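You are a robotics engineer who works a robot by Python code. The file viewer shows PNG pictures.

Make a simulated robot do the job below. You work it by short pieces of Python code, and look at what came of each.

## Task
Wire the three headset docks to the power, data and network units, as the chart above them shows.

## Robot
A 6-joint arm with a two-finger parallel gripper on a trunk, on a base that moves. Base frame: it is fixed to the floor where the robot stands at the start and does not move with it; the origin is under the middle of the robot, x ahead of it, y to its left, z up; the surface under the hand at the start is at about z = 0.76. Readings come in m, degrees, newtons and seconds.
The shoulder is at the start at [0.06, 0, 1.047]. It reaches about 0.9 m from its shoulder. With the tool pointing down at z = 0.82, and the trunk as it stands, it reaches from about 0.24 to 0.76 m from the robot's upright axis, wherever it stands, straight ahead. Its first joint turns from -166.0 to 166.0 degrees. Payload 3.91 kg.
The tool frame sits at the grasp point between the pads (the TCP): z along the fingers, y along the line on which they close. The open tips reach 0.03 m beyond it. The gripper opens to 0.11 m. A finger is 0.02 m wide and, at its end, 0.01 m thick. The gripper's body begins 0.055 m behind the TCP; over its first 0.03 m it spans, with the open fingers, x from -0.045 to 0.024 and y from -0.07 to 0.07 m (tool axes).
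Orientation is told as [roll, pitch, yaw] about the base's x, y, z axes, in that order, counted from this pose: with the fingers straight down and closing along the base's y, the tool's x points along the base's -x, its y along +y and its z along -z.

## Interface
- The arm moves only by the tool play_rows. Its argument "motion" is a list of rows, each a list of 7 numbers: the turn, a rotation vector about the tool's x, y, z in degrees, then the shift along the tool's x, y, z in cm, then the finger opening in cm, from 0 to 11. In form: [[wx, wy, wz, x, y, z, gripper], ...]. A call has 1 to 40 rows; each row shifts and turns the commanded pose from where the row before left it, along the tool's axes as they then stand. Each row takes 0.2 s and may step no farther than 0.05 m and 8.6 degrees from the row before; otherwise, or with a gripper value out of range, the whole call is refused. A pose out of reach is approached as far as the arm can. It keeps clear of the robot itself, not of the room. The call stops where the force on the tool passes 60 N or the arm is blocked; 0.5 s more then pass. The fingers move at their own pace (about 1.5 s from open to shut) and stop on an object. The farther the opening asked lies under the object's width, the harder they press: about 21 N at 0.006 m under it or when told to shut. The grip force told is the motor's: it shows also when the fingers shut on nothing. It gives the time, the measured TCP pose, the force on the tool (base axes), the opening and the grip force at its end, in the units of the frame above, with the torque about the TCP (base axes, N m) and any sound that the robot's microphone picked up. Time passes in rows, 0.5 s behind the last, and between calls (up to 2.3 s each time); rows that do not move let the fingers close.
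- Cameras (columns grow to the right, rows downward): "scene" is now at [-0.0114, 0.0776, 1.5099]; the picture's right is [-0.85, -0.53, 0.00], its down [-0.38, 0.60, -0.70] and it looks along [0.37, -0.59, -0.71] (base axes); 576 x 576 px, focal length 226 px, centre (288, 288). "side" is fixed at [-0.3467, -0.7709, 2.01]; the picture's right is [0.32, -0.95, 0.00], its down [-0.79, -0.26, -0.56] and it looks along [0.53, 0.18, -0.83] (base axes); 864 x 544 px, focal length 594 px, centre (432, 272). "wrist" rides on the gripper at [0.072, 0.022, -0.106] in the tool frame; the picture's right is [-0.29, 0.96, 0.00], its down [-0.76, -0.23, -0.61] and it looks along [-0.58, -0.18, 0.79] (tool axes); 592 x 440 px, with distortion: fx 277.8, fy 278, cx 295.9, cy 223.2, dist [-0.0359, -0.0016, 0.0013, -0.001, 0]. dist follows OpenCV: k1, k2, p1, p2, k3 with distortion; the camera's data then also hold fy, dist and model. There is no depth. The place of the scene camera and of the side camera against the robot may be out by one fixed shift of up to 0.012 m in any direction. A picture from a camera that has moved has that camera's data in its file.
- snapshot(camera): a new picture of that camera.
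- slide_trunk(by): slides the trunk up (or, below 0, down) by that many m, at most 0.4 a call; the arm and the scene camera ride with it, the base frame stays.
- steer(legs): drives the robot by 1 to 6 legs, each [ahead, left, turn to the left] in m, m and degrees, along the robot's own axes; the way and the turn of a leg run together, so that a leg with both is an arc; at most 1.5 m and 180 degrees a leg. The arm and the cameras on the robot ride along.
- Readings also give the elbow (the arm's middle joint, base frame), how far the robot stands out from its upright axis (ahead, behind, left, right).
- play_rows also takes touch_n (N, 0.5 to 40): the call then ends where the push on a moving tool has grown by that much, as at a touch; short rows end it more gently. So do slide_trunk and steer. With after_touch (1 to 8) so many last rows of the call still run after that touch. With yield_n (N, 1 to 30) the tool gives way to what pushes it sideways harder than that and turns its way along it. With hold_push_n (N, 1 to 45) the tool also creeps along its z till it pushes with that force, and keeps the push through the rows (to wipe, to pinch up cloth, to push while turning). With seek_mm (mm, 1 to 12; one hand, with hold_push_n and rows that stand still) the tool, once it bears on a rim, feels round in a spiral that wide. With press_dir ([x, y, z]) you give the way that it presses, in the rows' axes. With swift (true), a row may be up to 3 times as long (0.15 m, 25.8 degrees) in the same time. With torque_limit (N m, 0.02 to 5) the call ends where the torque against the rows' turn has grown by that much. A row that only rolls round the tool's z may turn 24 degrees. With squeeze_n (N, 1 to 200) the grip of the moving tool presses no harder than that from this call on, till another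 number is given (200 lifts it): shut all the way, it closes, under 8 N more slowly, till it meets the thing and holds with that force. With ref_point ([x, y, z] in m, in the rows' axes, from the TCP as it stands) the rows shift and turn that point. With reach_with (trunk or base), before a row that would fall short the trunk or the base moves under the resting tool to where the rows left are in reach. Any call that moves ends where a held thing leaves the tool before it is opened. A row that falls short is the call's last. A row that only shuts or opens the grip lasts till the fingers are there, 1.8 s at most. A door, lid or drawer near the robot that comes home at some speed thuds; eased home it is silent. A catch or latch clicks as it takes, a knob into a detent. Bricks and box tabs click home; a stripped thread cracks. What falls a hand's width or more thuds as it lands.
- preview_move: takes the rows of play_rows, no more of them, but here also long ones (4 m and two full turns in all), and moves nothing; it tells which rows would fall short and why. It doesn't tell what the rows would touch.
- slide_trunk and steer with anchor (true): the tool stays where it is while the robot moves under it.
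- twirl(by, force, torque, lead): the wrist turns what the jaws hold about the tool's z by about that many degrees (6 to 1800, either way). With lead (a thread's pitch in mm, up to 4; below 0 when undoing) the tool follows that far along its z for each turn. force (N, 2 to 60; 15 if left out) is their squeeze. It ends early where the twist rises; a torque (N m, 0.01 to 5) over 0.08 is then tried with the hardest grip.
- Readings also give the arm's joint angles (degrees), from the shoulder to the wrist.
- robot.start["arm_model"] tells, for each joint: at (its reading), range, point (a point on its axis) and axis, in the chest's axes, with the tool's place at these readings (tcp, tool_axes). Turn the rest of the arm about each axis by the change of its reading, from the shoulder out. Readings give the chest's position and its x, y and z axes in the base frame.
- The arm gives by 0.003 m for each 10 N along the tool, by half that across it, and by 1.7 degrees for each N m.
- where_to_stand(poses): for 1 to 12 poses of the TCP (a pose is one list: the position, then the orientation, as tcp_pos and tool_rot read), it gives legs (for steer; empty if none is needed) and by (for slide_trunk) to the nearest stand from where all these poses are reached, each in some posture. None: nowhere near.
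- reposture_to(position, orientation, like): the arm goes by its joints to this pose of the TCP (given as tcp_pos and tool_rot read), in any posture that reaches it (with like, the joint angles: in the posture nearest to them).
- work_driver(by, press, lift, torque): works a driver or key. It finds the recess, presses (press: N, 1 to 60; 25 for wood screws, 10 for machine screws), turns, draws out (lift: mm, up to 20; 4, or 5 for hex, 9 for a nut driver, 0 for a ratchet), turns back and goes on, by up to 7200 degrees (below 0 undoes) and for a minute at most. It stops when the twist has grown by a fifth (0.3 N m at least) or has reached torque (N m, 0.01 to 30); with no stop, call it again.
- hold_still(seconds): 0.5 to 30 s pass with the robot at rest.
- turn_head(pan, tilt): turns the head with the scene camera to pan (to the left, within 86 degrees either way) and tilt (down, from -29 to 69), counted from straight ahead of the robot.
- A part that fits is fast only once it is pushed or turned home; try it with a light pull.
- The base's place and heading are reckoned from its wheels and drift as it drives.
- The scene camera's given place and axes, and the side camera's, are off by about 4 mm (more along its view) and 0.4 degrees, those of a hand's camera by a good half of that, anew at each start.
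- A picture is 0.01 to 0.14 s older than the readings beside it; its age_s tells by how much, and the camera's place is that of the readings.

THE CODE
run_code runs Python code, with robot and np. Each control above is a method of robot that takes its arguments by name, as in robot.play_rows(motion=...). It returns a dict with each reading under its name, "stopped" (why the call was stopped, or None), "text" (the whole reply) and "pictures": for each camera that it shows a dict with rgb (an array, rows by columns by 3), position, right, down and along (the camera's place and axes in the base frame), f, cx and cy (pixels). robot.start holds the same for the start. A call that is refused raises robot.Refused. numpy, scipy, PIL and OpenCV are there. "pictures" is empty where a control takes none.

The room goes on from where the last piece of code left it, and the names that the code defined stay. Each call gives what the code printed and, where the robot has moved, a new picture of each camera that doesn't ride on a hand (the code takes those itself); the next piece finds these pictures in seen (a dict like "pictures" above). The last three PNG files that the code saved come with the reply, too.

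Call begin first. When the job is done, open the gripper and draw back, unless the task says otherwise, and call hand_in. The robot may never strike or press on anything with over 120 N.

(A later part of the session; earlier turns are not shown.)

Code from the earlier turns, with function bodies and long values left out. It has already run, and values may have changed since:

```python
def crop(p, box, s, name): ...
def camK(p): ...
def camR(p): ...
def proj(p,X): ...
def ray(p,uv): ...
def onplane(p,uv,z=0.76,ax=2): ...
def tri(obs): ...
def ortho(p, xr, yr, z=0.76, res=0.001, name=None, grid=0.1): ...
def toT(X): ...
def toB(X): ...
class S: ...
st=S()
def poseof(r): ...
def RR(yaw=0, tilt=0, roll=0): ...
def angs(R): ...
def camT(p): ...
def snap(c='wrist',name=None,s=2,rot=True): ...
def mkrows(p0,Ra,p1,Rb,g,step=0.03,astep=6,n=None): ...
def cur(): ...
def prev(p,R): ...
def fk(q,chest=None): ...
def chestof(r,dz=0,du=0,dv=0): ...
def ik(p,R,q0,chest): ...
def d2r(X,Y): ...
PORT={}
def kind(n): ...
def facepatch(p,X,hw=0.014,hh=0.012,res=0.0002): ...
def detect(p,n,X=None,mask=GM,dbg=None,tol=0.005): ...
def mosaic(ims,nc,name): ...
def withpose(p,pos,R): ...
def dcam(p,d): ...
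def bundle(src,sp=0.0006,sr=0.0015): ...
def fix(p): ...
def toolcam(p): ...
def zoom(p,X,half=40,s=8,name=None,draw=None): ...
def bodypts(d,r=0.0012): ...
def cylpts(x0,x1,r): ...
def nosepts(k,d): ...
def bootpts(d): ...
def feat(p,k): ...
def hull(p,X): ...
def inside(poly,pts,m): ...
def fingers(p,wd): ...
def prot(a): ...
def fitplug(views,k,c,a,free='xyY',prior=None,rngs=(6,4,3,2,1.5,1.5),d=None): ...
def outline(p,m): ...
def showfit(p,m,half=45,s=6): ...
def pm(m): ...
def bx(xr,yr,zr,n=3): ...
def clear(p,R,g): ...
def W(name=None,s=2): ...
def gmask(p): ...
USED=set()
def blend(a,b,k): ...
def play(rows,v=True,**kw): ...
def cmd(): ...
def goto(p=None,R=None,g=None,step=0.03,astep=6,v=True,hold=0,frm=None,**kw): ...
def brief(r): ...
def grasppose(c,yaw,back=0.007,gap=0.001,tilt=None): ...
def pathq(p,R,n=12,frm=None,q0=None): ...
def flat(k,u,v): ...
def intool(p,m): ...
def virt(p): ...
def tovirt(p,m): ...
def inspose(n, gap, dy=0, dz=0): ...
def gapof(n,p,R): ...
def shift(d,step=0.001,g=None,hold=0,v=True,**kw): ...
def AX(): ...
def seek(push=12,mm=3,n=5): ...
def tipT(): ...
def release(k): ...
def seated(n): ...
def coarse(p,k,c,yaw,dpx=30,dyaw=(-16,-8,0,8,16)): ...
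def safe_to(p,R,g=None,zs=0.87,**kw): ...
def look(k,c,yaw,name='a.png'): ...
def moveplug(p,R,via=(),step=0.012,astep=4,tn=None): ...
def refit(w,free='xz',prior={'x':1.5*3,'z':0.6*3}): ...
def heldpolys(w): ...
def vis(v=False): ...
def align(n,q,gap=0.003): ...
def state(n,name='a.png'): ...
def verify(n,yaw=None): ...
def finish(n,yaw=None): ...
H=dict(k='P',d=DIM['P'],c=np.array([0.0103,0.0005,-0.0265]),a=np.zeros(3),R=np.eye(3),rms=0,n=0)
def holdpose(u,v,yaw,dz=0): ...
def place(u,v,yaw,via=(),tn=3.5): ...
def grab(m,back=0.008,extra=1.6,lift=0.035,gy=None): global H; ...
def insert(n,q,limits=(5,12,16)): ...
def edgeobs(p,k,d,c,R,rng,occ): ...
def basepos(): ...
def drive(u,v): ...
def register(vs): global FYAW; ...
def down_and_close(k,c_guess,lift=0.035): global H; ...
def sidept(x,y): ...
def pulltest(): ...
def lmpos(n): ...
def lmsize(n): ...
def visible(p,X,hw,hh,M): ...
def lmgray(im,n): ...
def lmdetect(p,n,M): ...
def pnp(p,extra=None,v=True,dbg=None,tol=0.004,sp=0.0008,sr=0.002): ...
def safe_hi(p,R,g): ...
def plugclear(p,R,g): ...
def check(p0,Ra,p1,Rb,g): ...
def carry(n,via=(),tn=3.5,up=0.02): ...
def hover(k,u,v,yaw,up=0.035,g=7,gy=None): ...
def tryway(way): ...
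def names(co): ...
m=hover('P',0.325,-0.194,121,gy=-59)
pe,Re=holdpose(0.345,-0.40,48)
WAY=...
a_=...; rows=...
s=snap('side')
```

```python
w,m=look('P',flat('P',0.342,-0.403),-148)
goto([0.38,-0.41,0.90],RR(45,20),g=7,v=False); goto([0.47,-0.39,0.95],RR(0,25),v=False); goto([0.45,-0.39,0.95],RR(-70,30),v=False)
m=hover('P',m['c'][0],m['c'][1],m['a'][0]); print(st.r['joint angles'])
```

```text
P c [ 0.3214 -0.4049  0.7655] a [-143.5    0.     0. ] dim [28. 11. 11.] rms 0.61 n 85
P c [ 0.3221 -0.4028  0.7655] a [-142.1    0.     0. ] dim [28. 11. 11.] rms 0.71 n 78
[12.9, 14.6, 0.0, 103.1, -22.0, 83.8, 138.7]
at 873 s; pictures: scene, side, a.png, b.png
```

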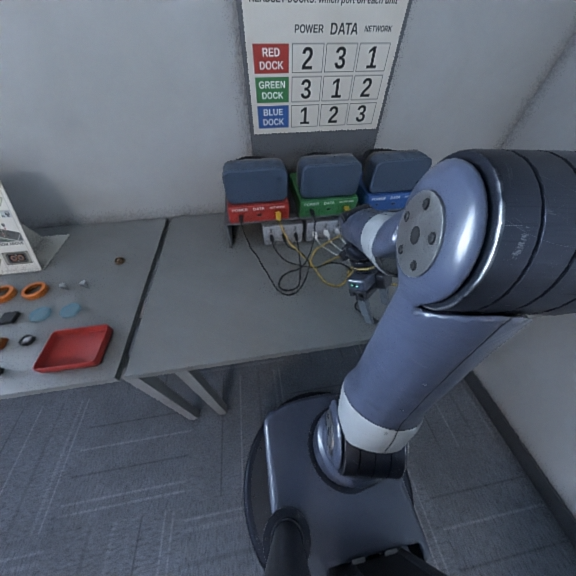

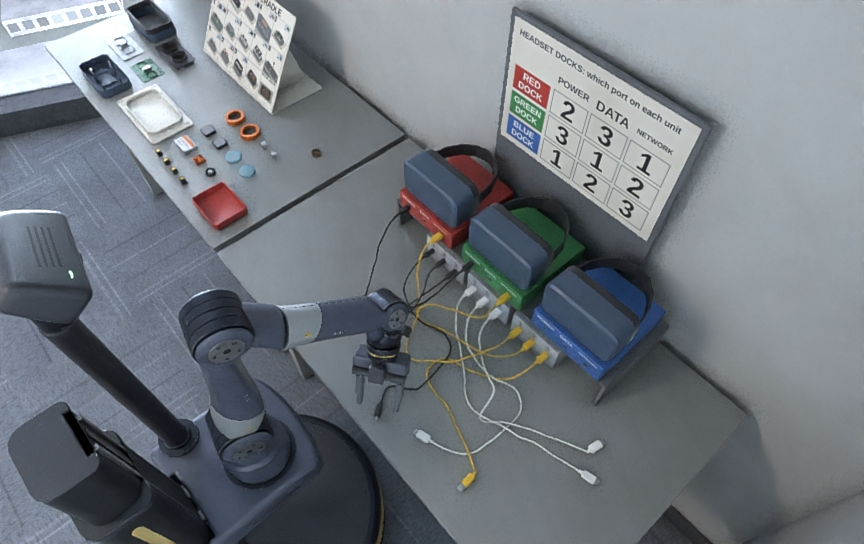

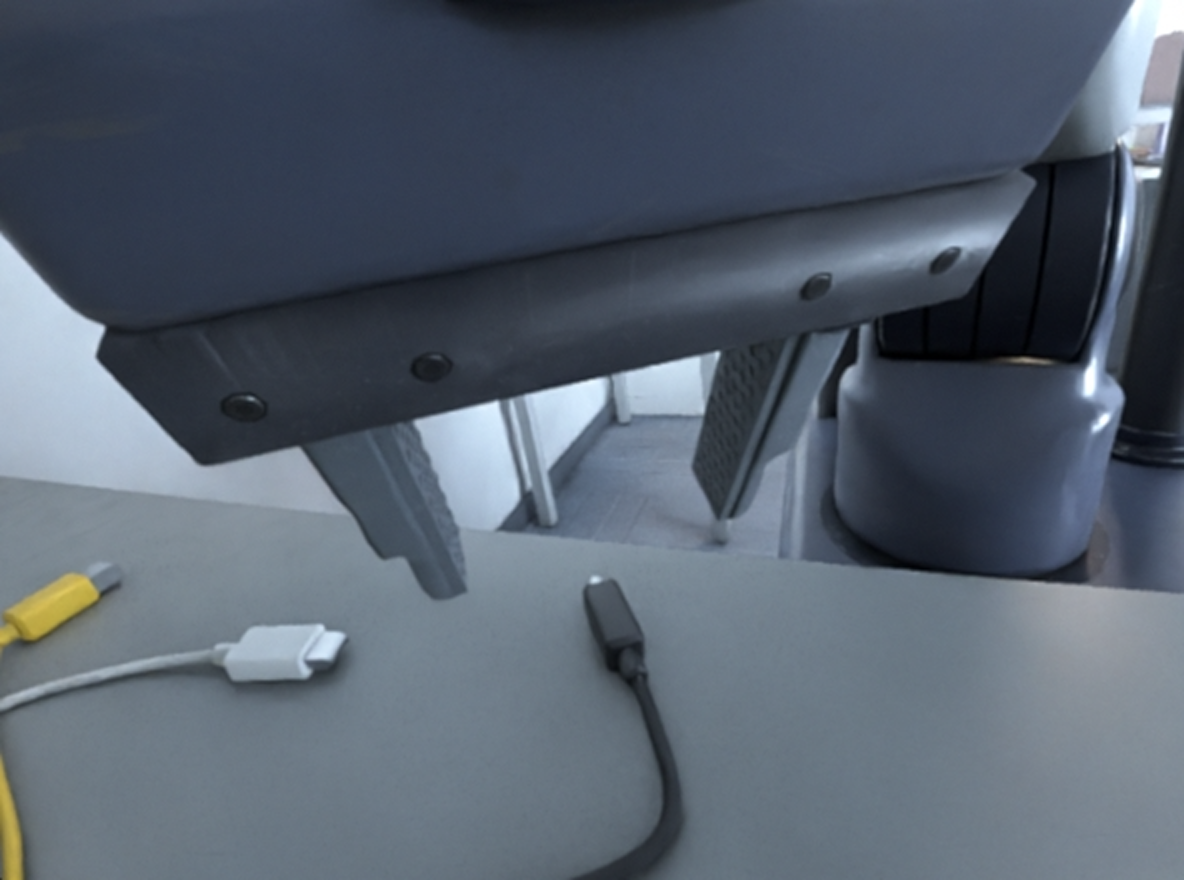

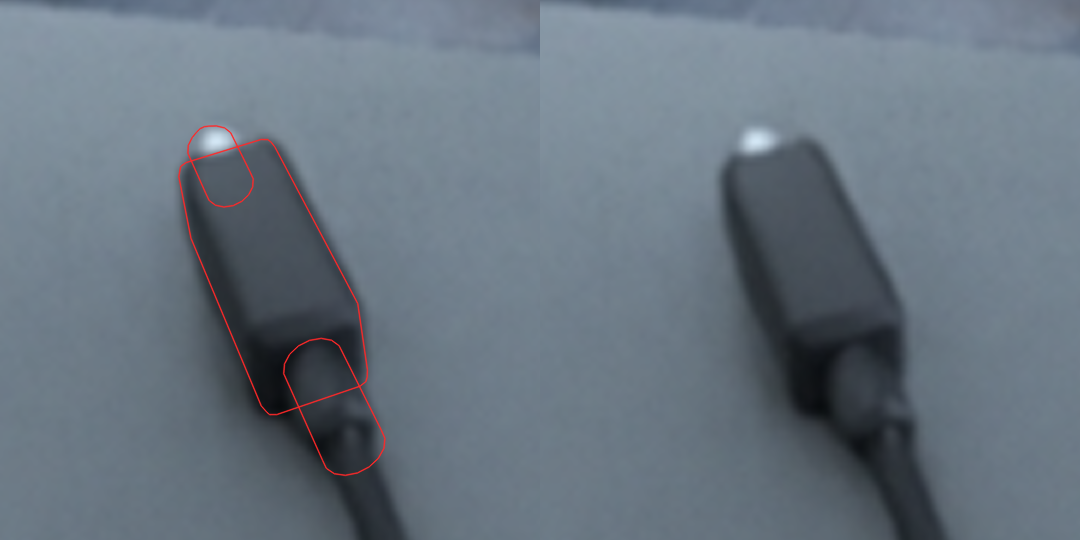

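```python
grab(m); print(H['c'], st.r['gripper_width'])
VIA=[holdpose(0.38,-0.45,-105,0.08),holdpose(0.47,-0.50,-55,0.13),holdpose(0.57,-0.52,-10,0.15)]
tryway(VIA+[inspose('bP',0.015,0.008),inspose('bP',-0.012,0)])
q,h=carry('bP',via=VIA)
```

```text
p=[ 0.334  -0.3926  0.7919] ang=[-142.1   30.1    0.1] F=[-0.8 -0.4  1.2] w=0.0272 gf=0.1 | stopped in row 10: the force on the tool changed by as much as was asked; the commanded pose now lies on the row's line, as far along as the tool got
P c [ 0.0174  0.0006 -0.026 ] a [1. 0. 0.] dim [28. 11. 11.] rms 0.66 n 74
p=[ 0.3348 -0.3935  0.7906] ang=[-142.2   30.1    0.1] F=[-1.3 -0.6  0.5] w=0.0110 gf=20.5 | mean force: [0.05, 0.45, 1.2]
inhand [-1.2  0.   0.3] P c [ 0.0162  0.0005 -0.0257] a [0. 0. 0.] dim [28. 11. 11.] rms 0.16 n 5
z 0.7914
[ 0.0174  0.0005 -0.026 ] 0.011
[ 0.384  -0.433   0.8715] [-105.   30.    0.] [ 13.  10.   0.  99. -31.  75. 103.   0.] j5 75..83 j7max 134 j4max 31 elbow 103 err 0.00
[ 0.4596 -0.486   0.9215] [-55.  30.   0.] [ 24.   9.   0.  92. -19.  55.  40.   0.] j5 55..72 j7max 96 j4max 32 elbow 99 err 0.00
[ 0.5527 -0.5175  0.9415] [-10.  30.   0.] [ 33.  22.   0.  72.  13.  58. -26.   0.] j5 52..58 j7max 31 j4max 15 elbow 90 err 0.00
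[ 0.6271 -0.5208  0.91  ] [ 0. 30.  0.] [ 31.  35.   0.  60.  17.  60. -35.   0.] j5 58..60 j7max 35 j4max 17 elbow 71 err 0.00
[ 0.6541 -0.5287  0.91  ] [ 0. 30.  0.] [ 30.  40.   0.  52.  16.  62. -33.   0.] j5 60..62 j7max 34 j4max 16 elbow 59 err 0.00
p=[ 0.6265 -0.5208  0.9118] ang=[-0.1 30.  -0.2] F=[ 0.  -0.4 -0.2] w=0.0110 gf=20.6 | mean force: [0.0, -0.43, 0.06]
pnp gD bD bN #D2 #D3 #N1 #N2 #N3 d [-0.  -0.1 -0. ] [-0.06  0.17 -0.  ] res [0.3 0.2 0.  0.4 0.2 0.2 0.1 0.1]
inhand [-1.3  0.  -0.1] P c [ 0.0161  0.0005 -0.0261] a [0. 0. 0.] dim [28. 11. 11.] rms 0.11 n 6
at 898 s; pictures: scene, side, c.png, a.png, b.png
```

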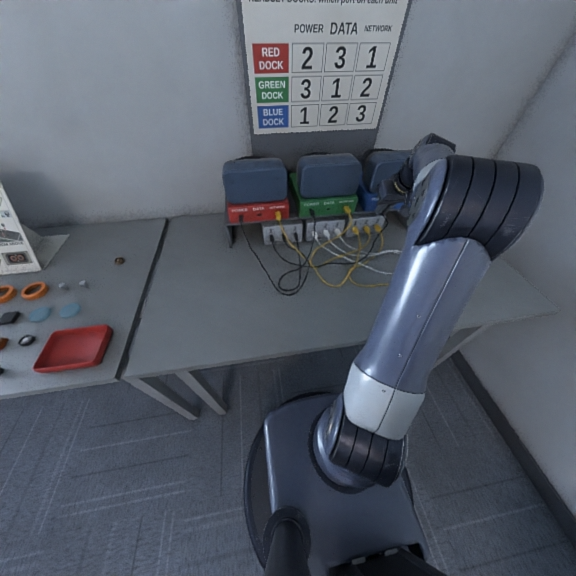

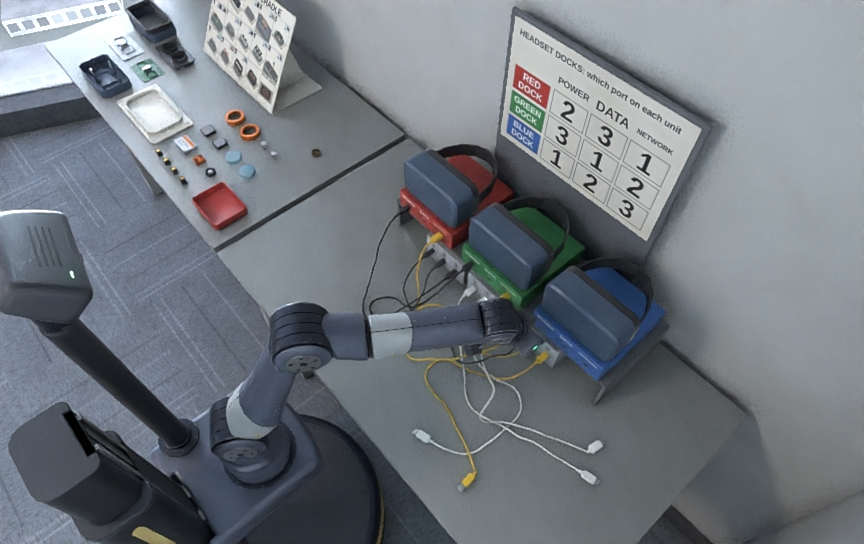

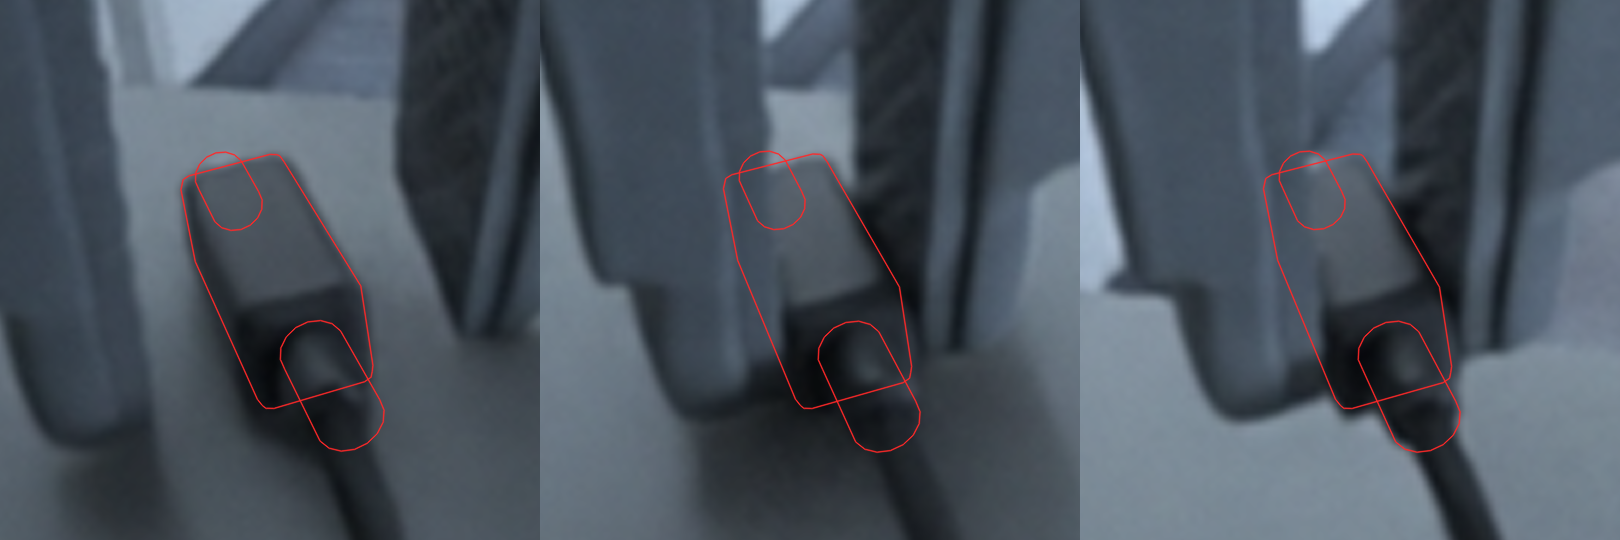

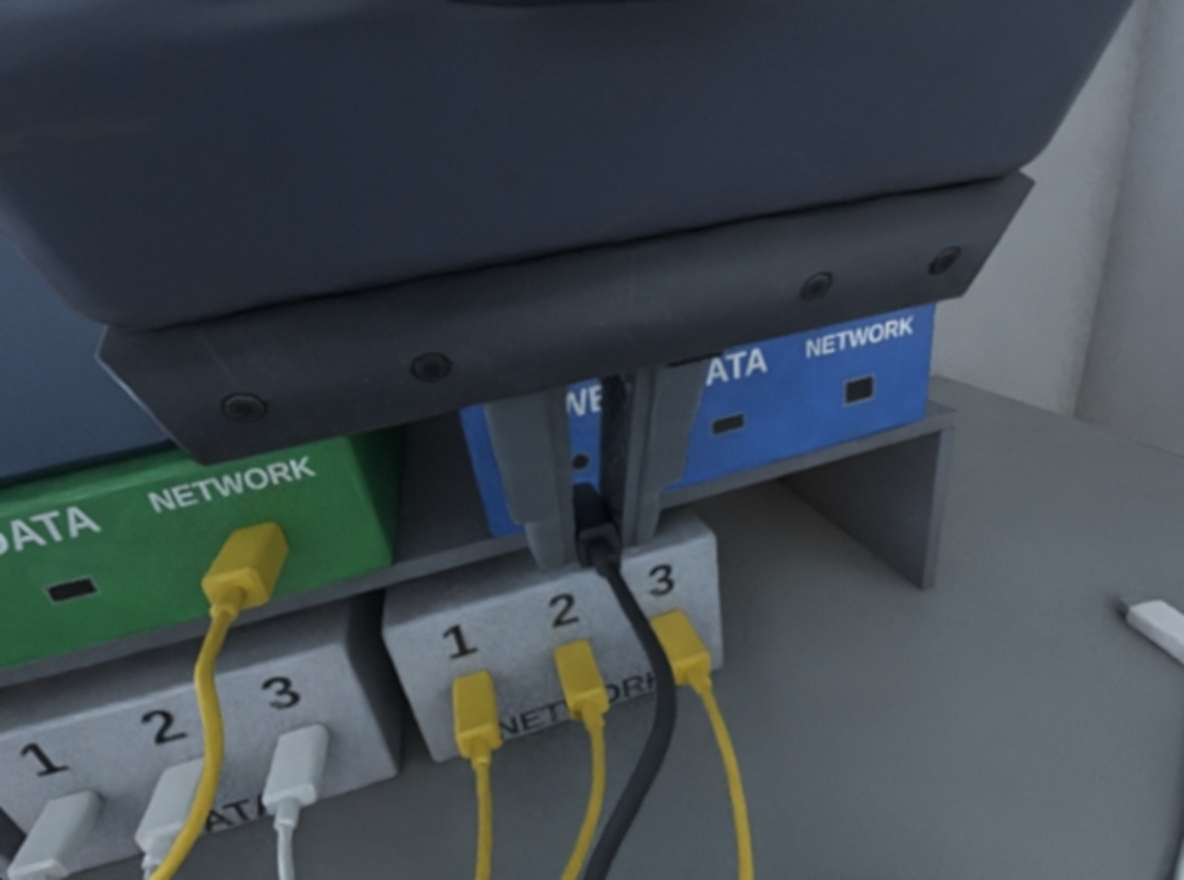

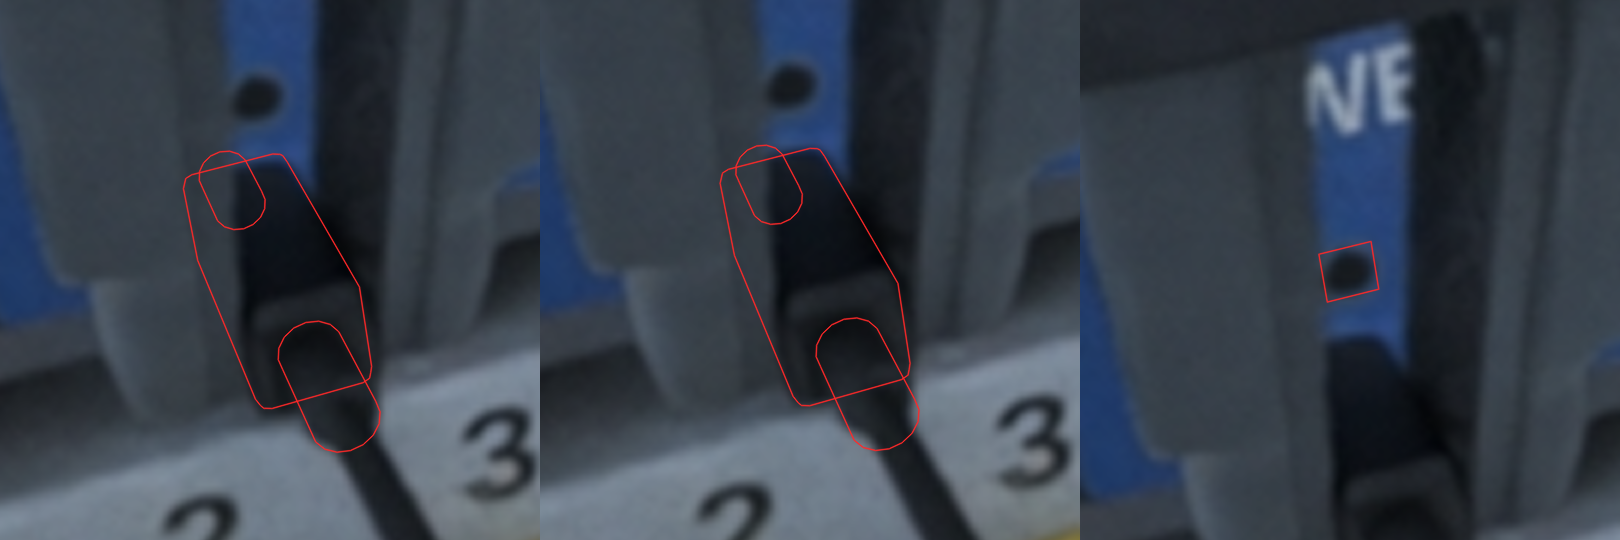

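```python
ok=insert('bP',q); print(ok)
if ok: finish('bP')
```

```text
align [-2.6 -0.6 -0.1] [ 0.5 30.3  0.3] 6
align [-2.9  0.1 -0.2] [ 0.  29.6 -0.1] 6
p=[ 0.6504 -0.5286  0.9085] ang=[ 0.  29.4 -0.2] F=[ 1.3 -0.9 -0.4] w=0.0110 gf=21.2 | stopped in row 15: the force on the tool changed by as much as was asked; the commanded pose now lies on the row's line, as far along as the tool got
tip in port [ 7.2 -0.3 -0.7] [-0.1 29.4 -0.2]
p=[ 0.6555 -0.5285  0.9089] ang=[-0.1 29.6  0. ] F=[-3.1 -1.6 -0.3] w=0.0110 gf=21.3 | heard: snap | stopped in row 15: the force on the tool changed by as much as was asked; the commanded pose now lies on the row's line, as far along as the tool got
tip in port [13.  -0.3 -0.7] [-0.1 29.6 -0.1]
tip in port [13.  -0.3 -0.7] [-0.1 29.6 -0.1]
True
p=[ 0.6553 -0.5284  0.9088] ang=[-0.1 29.7 -0.1] F=[-0.2 -2.3 -1. ] w=0.0110 gf=21.2 | stopped in row 4: the force on the tool changed by as much as was asked; the commanded pose now lies on the row's line, as far along as the tool got
p=[ 0.6554 -0.5283  0.9088] ang=[-0.3 29.7 -0.2] F=[-0.6 -2.  -1.6] w=0.0110 gf=20.6 | stopped in row 3: the force on the tool changed by as much as was asked; the commanded pose now lies on the row's line, as far along as the tool got
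pull: stopped True moved mm [ 0.   0.2 -0. ] F [-0.6 -2.  -1.6]
p=[ 0.6434 -0.5276  0.9463] ang=[ 0.3 29.9 -0.3] F=[-0.4  0.1 -0.7] w=0.0211 gf=0.0
pnp rD bN #N1 #N2 #N3 #gN #bP #bN d [-1.4  0.8 -0. ] [-0.1   0.01 -0.11] res [0.  0.1 0.1 0.2 0.1 0.1 0.4 0.1]
bP off seat mm [1.4 0.  0.3] pitch 1.0 55
at 915 s; pictures: scene, side, a.png, b.png
```

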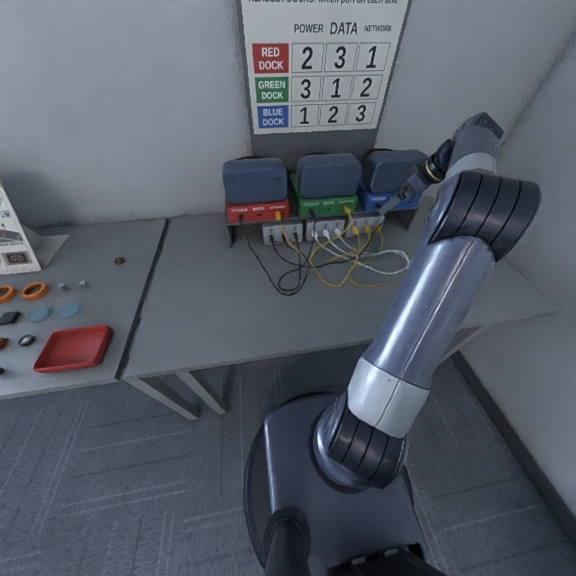

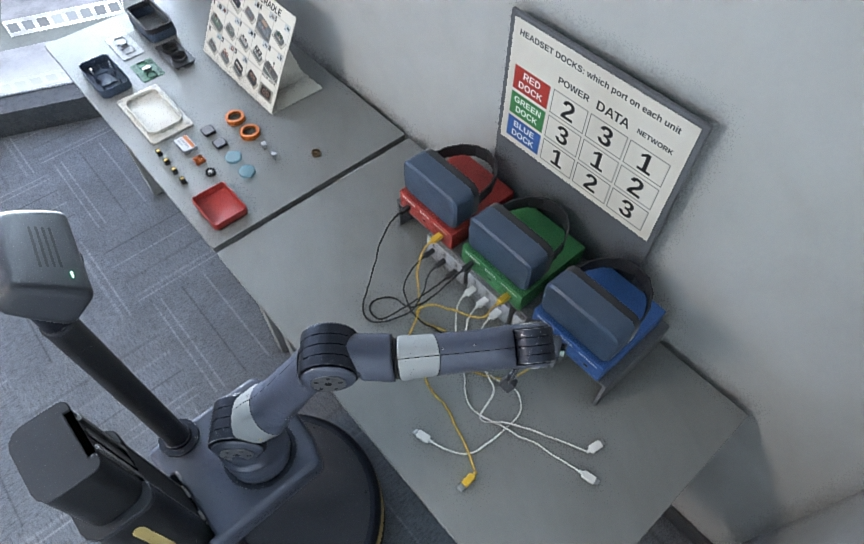

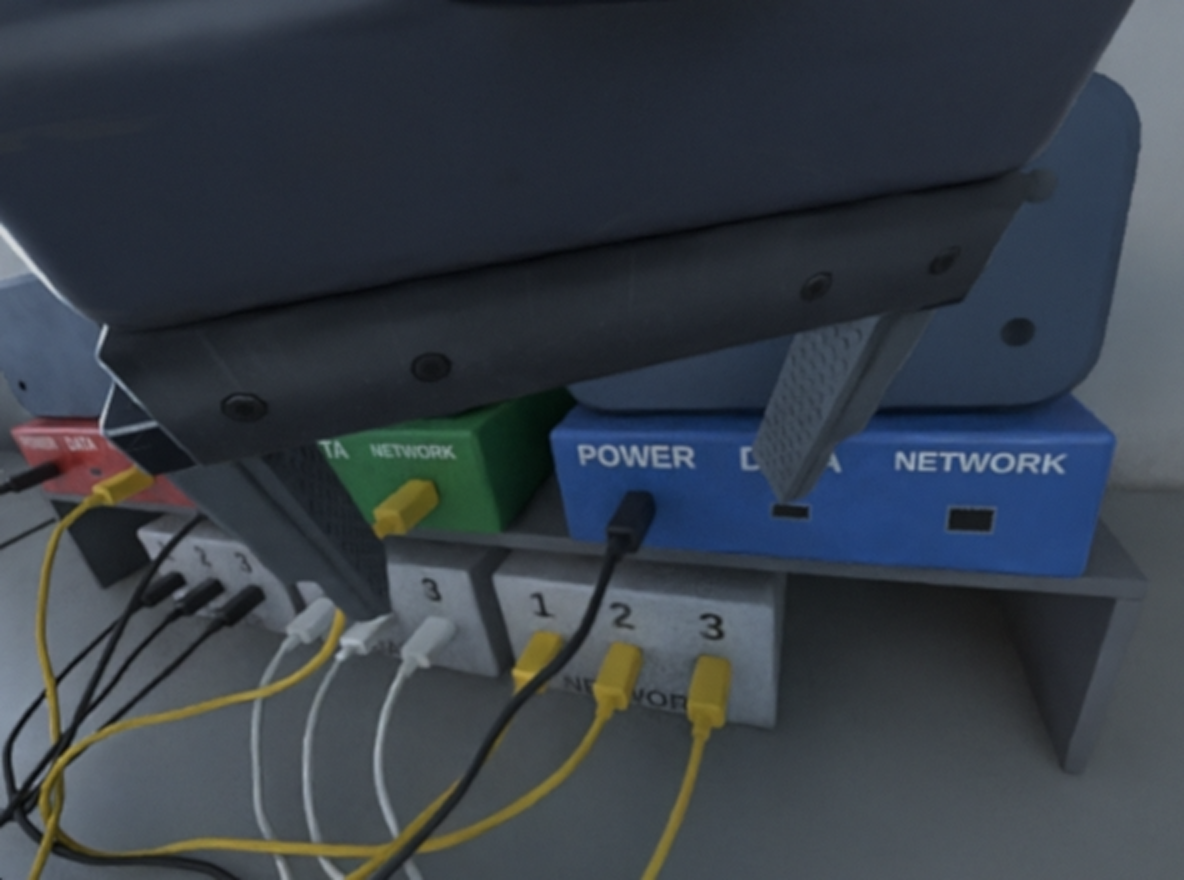

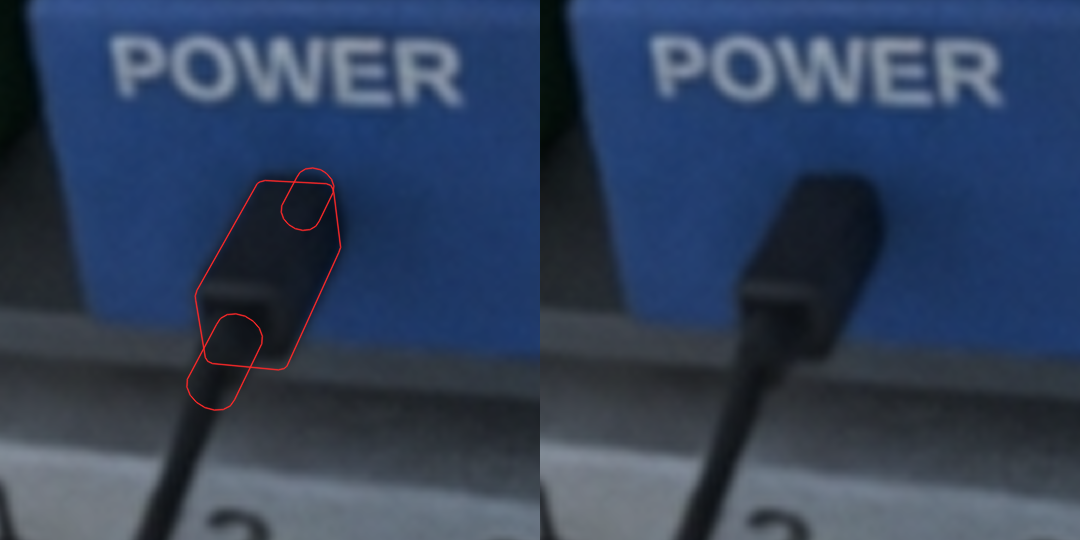

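```python
safe_to([0.47,-0.58,1.0],RR(0,8),g=11,zs=0.97); play([[0,0,0,0,0,0,11]],v=False)
w=W('a.png')
o=ortho(w,(0.28,0.70),(-0.85,-0.30),z=0.763,res=0.0005,name='b.png',grid=0.05)
for nm,(u_,v_,y_) in dict(D1=(0.56,-0.79,-78),D3=(0.62,-0.76,-10),N3=(0.36,-0.64,-170),D2=(0.362,-0.51,115)).items():
    gp_,gR_=grasppose([u_,v_,0],y_,0.008); print(nm); tryway([(np.r_[gp_[:2],0.95],RR(y_/2,30)),(gp_,gR_)])
print('bN'); tryway([inspose('bN',-0.012,0)])
```

```text
D1
[ 0.557 -0.776  0.95 ] [-39.  30.   0.] [49. 51.  0. 26.  5. 74. -9.  0.] j5 74..92 j7max 36 j4max 7 elbow 47 err 0.00
[ 0.557 -0.776  0.792] [-78.  30.   0.] [ 43.  57.   0.  43. -21.  58.  44.   0.] j5 58..69 j7max 44 j4max 21 elbow 43 err 0.00
D3
[ 0.6059 -0.7575  0.95  ] [-5. 30.  0.] [ 50.  70.   0. -10.  20.  96. -37.   0.] j5 90..96 j7max 41 j4max 20 elbow 45 err 0.28
[ 0.6059 -0.7575  0.792 ] [-10.  30.   0.] [ 49.  61.   0.  34.  20.  62. -44.   0.] j5 62..90 j7max 44 j4max 20 elbow 34 err 0.00
N3
[ 0.3741 -0.6375  0.95  ] [-85.  30.   0.] [ 44.  14.   0.  81. -22.  63.  48.   0.] j5 63..89 j7max 48 j4max 22 elbow 81 err 0.00
[ 0.3741 -0.6375  0.792 ] [-170.   30.    0.] [ 43.  43.   0.  67. -23.  90. 133.   0.] j5 66..90 j7max 133 j4max 31 elbow 81 err 0.00
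D2
[ 0.3681 -0.523   0.95  ] [58. 30.  0.] [  57.   18.    0.   77.   28.   97. -112.    0.] j5 91..97 j7max 112 j4max 28 elbow 77 err 0.00
[ 0.3681 -0.523   0.792 ] [115.  30.   0.] [  48.   36.    0.   79.    9.   94. -163.    0.] j5 94..98 j7max 163 j4max 26 elbow 79 err 0.00
bN
[ 0.6555 -0.6447  0.9101] [ 0. 30.  0.] [ 40.  53.   0.  30.  19.  74. -40.   0.] j5 74..92 j7max 40 j4max 19 elbow 48 err 0.00
at 919 s; pictures: scene, side, a.png, b.png
```

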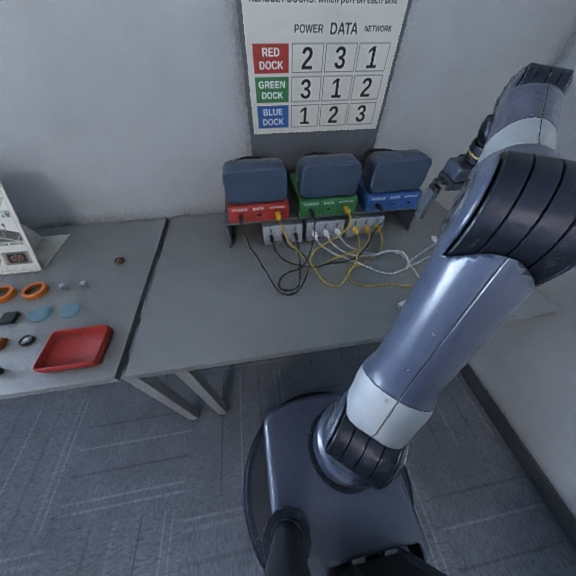

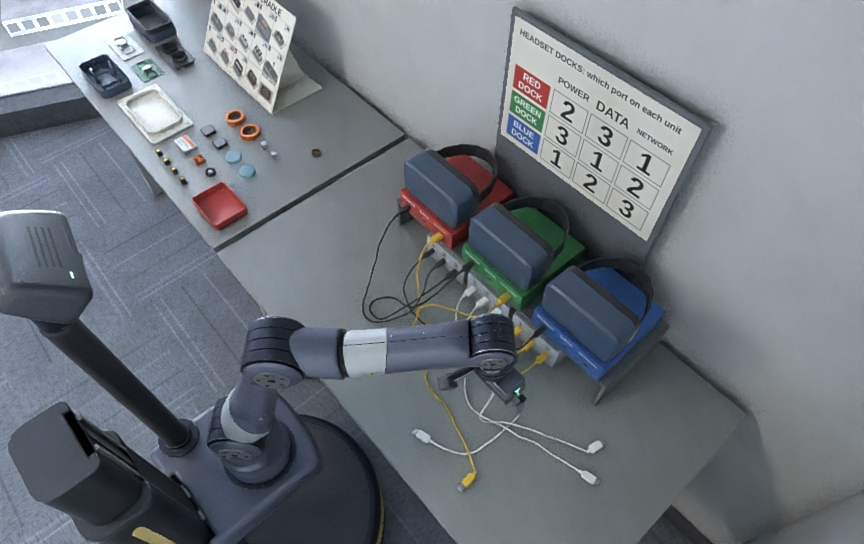

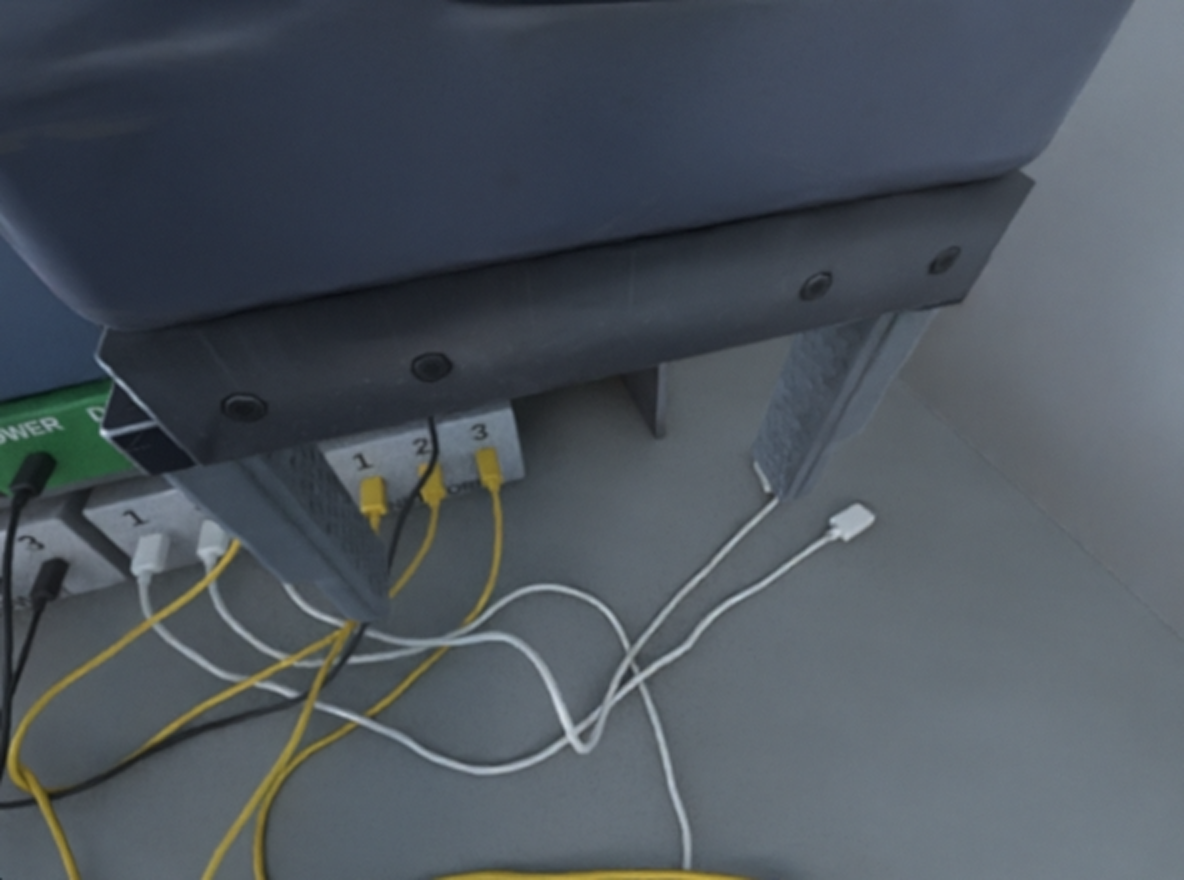

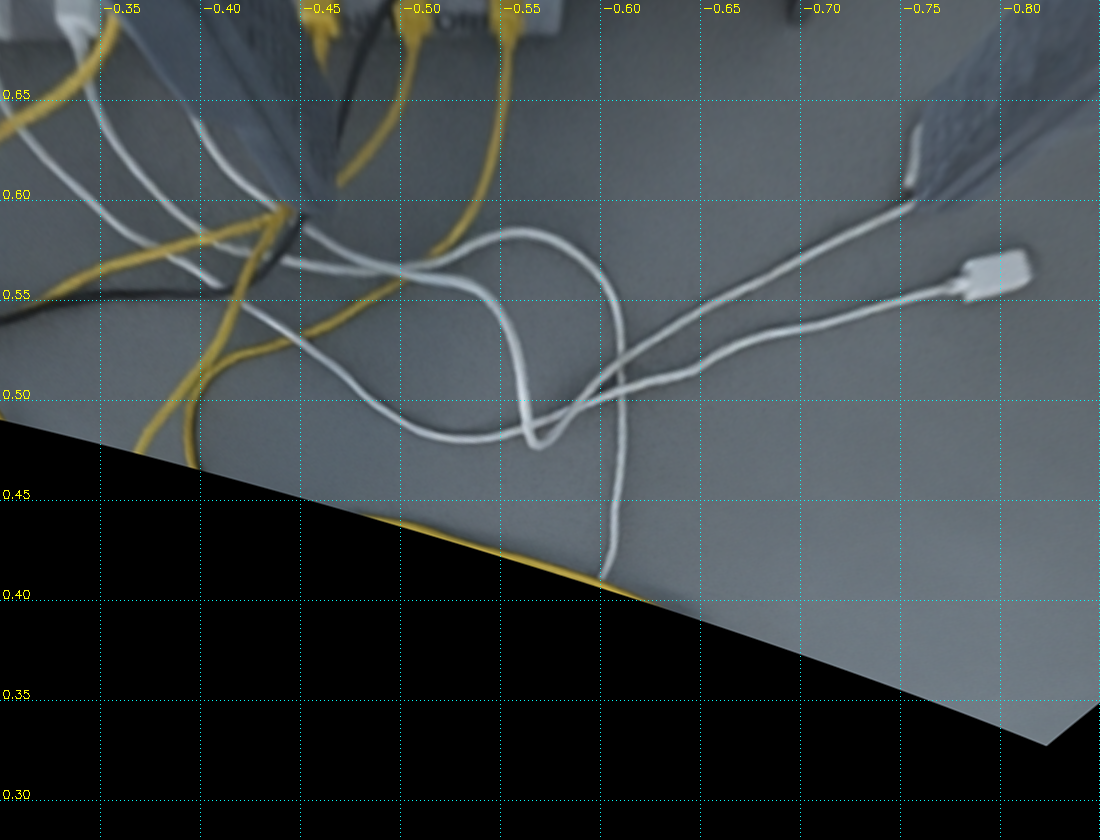

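```python
safe_to([0.5,-0.45,0.97],RR(0,25),g=11,zs=0.97)
print(basepos()); drive(0.025,-0.47)
views=register([(-0.60,0),(-0.50,0),(-0.34,0),(-0.2,0)])
for w_ in views: q_=pnp(w_,[])
print({k:v.round(4) for k,v in PORT.items() if k not in USED})
```

```text
(array([ 0.0137, -0.2679]), 1.6000000000000014)
p=[ 0.5085 -0.6552  0.9698] ang=[-0.1 25.1  0.1] F=[ 0.2 -0.1 -0.7] w=0.1097 gf=0.1 (array([ 0.0258, -0.4734]), 1.6000000000000014)
9 ports; shift mm [-1.5 -1.8  0.3] deg [0.04 0.04] rms px 0.45
9 ports; shift mm [-0. -0.  0.] deg [0.02 0.02] rms px 0.43
{'u': np.float64(0.6795994182172224), 'v0': np.float64(-0.3629030752544151)} 0.21684038032305736
pnp bD bN #D3 #N3 d [-0.7  0.1  0.3] [ 0.02 -0.    0.01] res [0.  0.1 0.  0.2]
pnp bD #P3 #D1 #D2 #N1 #N2 #gP d [0.3 0.2 0.6] [-0.01 -0.05 -0.01] res [0.  0.1 0.  0.  0.1 0.1 0.1]
pnp rD gD bD bN #P1 #D1 #D2 #D3 #bN d [ 0.2  0.2 -0.4] [ 0.04  0.01 -0.01] res [0.  0.1 0.  0.  0.1 0.1 0.1 0.1 0.1]
pnp rD bD #P1 #P3 #bP #bD d [-0.5 -0.5  0.3] [-0.08 -0.01 -0.04] res [0.  0.  0.1 0.1 0.  0.1]
{'rD': array([ 0.6774, -0.1379,  0.8835]), 'gD': array([ 0.6804, -0.363 ,  0.8835]), 'bD': array([ 0.6826, -0.588 ,  0.8841]), 'bN': array([ 0.6833, -0.646 ,  0.8842])}
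at 929 s; pictures: scene, side
```

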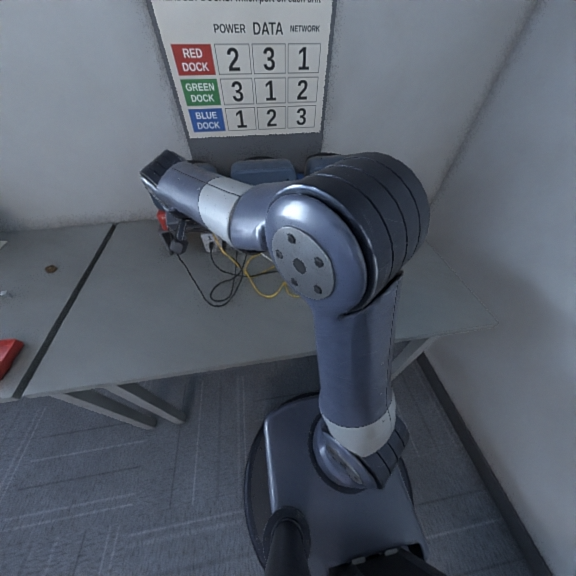

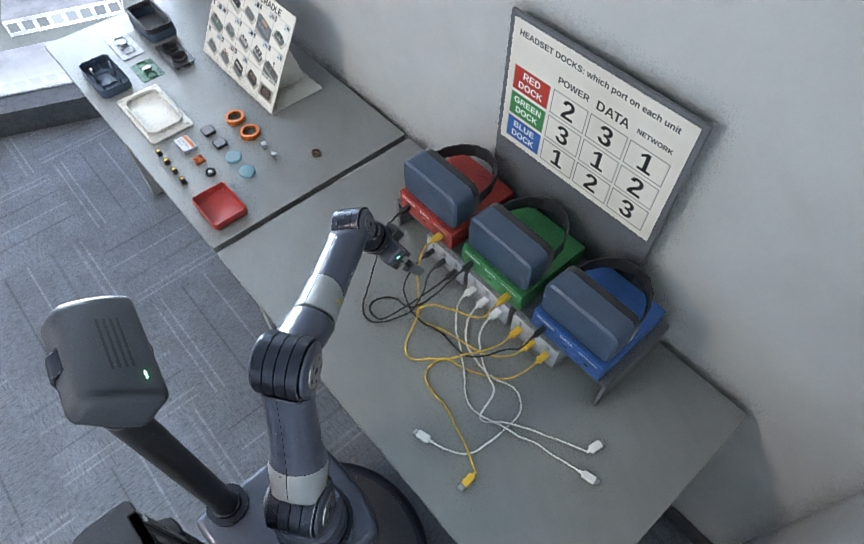

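```python
safe_to([0.50,-0.60,0.90],RR(0,15),g=11,zs=0.96); play([[0,0,0,0,0,0,11]],v=False); w1=W('a.png')
goto([0.50,-0.60,0.90],RR(70,20),hold=2,v=False); w2=W('b.png')
goto([0.51,-0.59,0.90],RR(-70,20),hold=2,v=False); w3=W('c.png')
```

```text
at 942 s; pictures: scene, side, a.png, b.png, c.png
```

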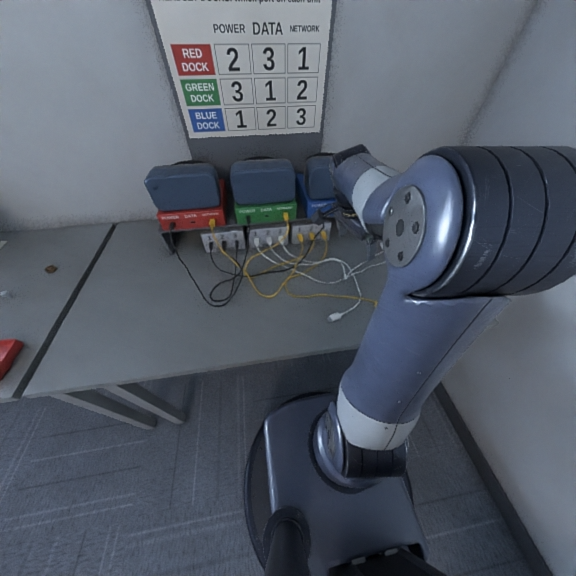

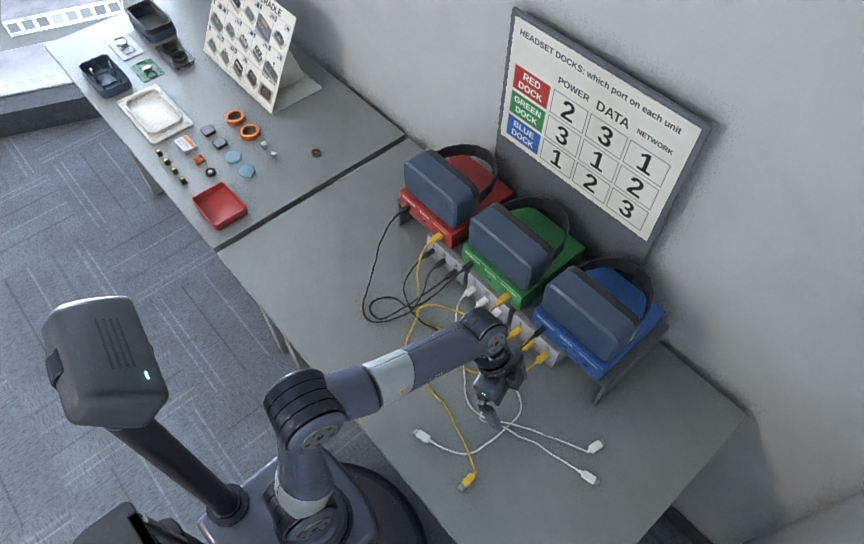

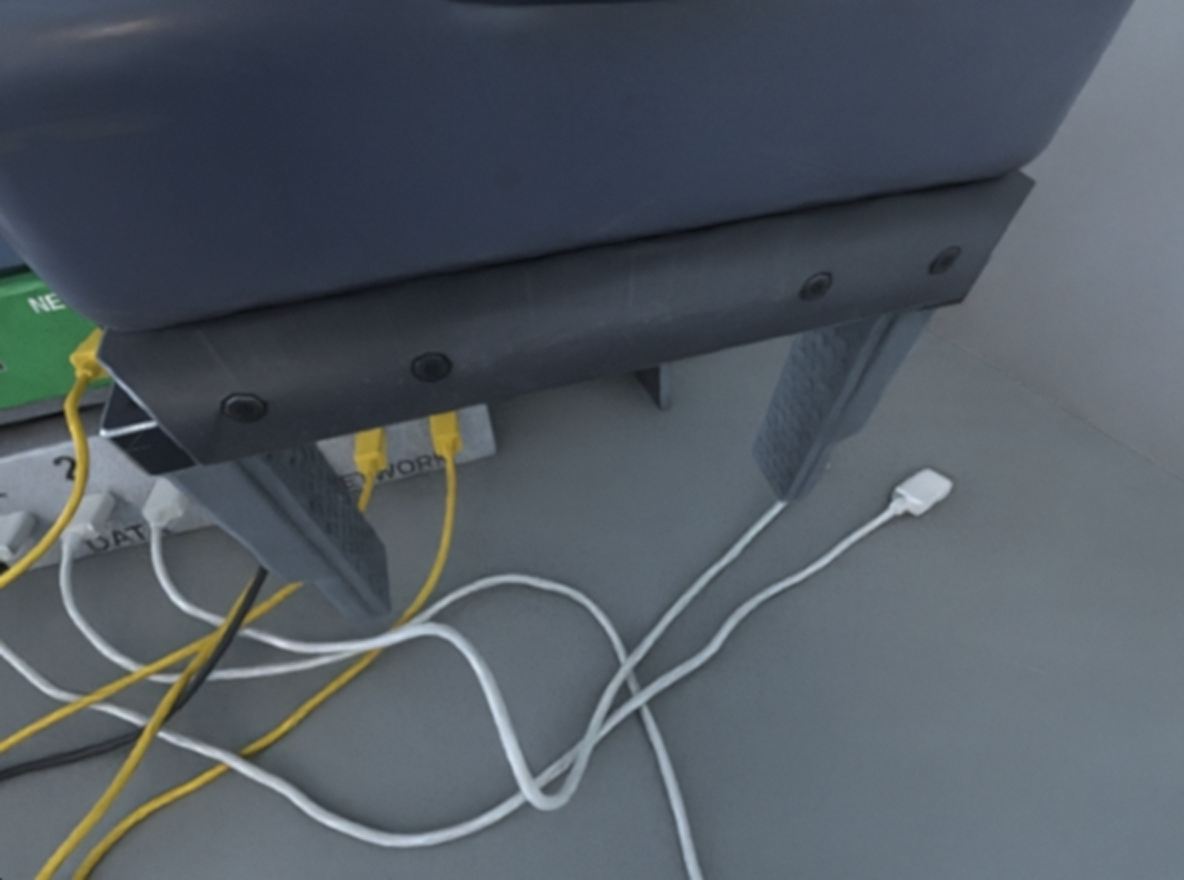

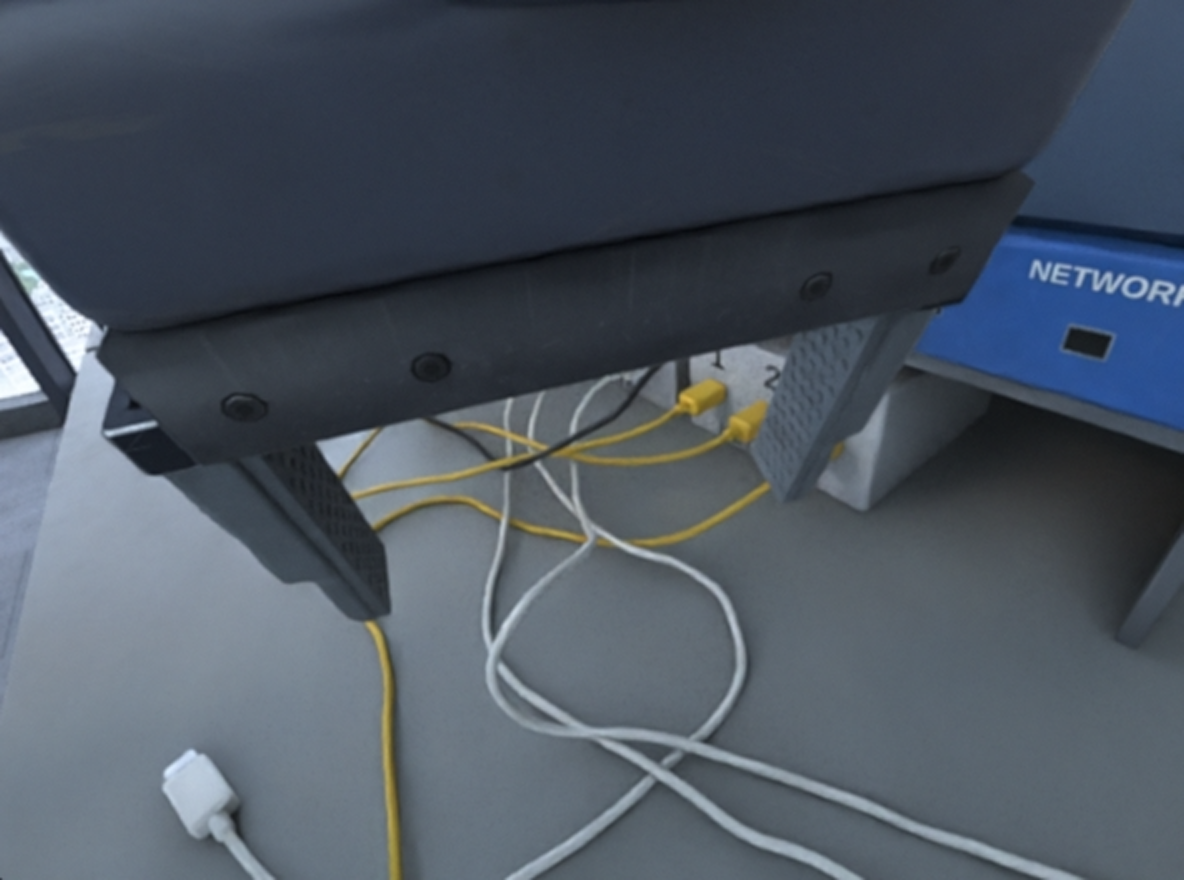

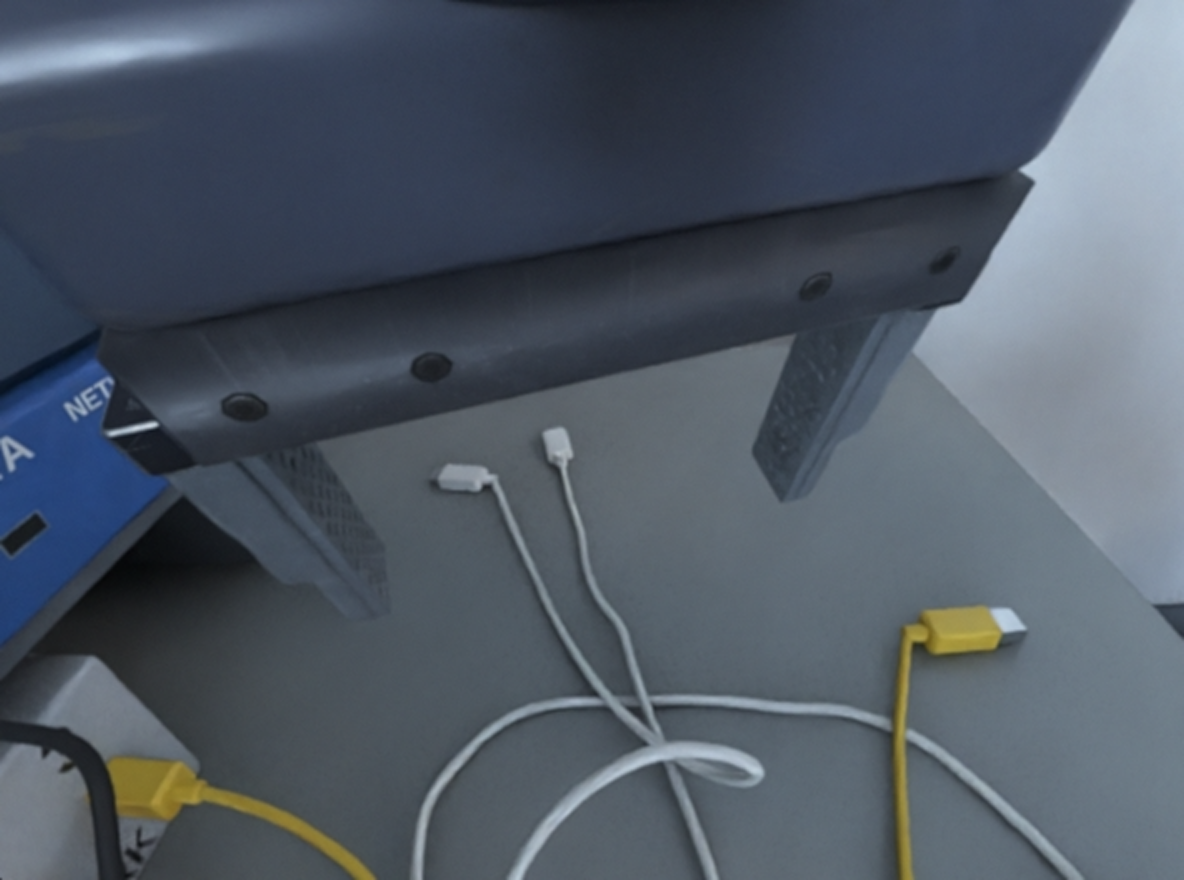

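```python
m=hover('D',0.618,-0.762,-10,g=6)
```

```text
D c [ 0.6198 -0.7631  0.765 ] a [-8.7  0.   0. ] dim [27.8 16.4 10. ] rms 0.33 n 70
at 949 s; pictures: scene, side, a.png, b.png
```

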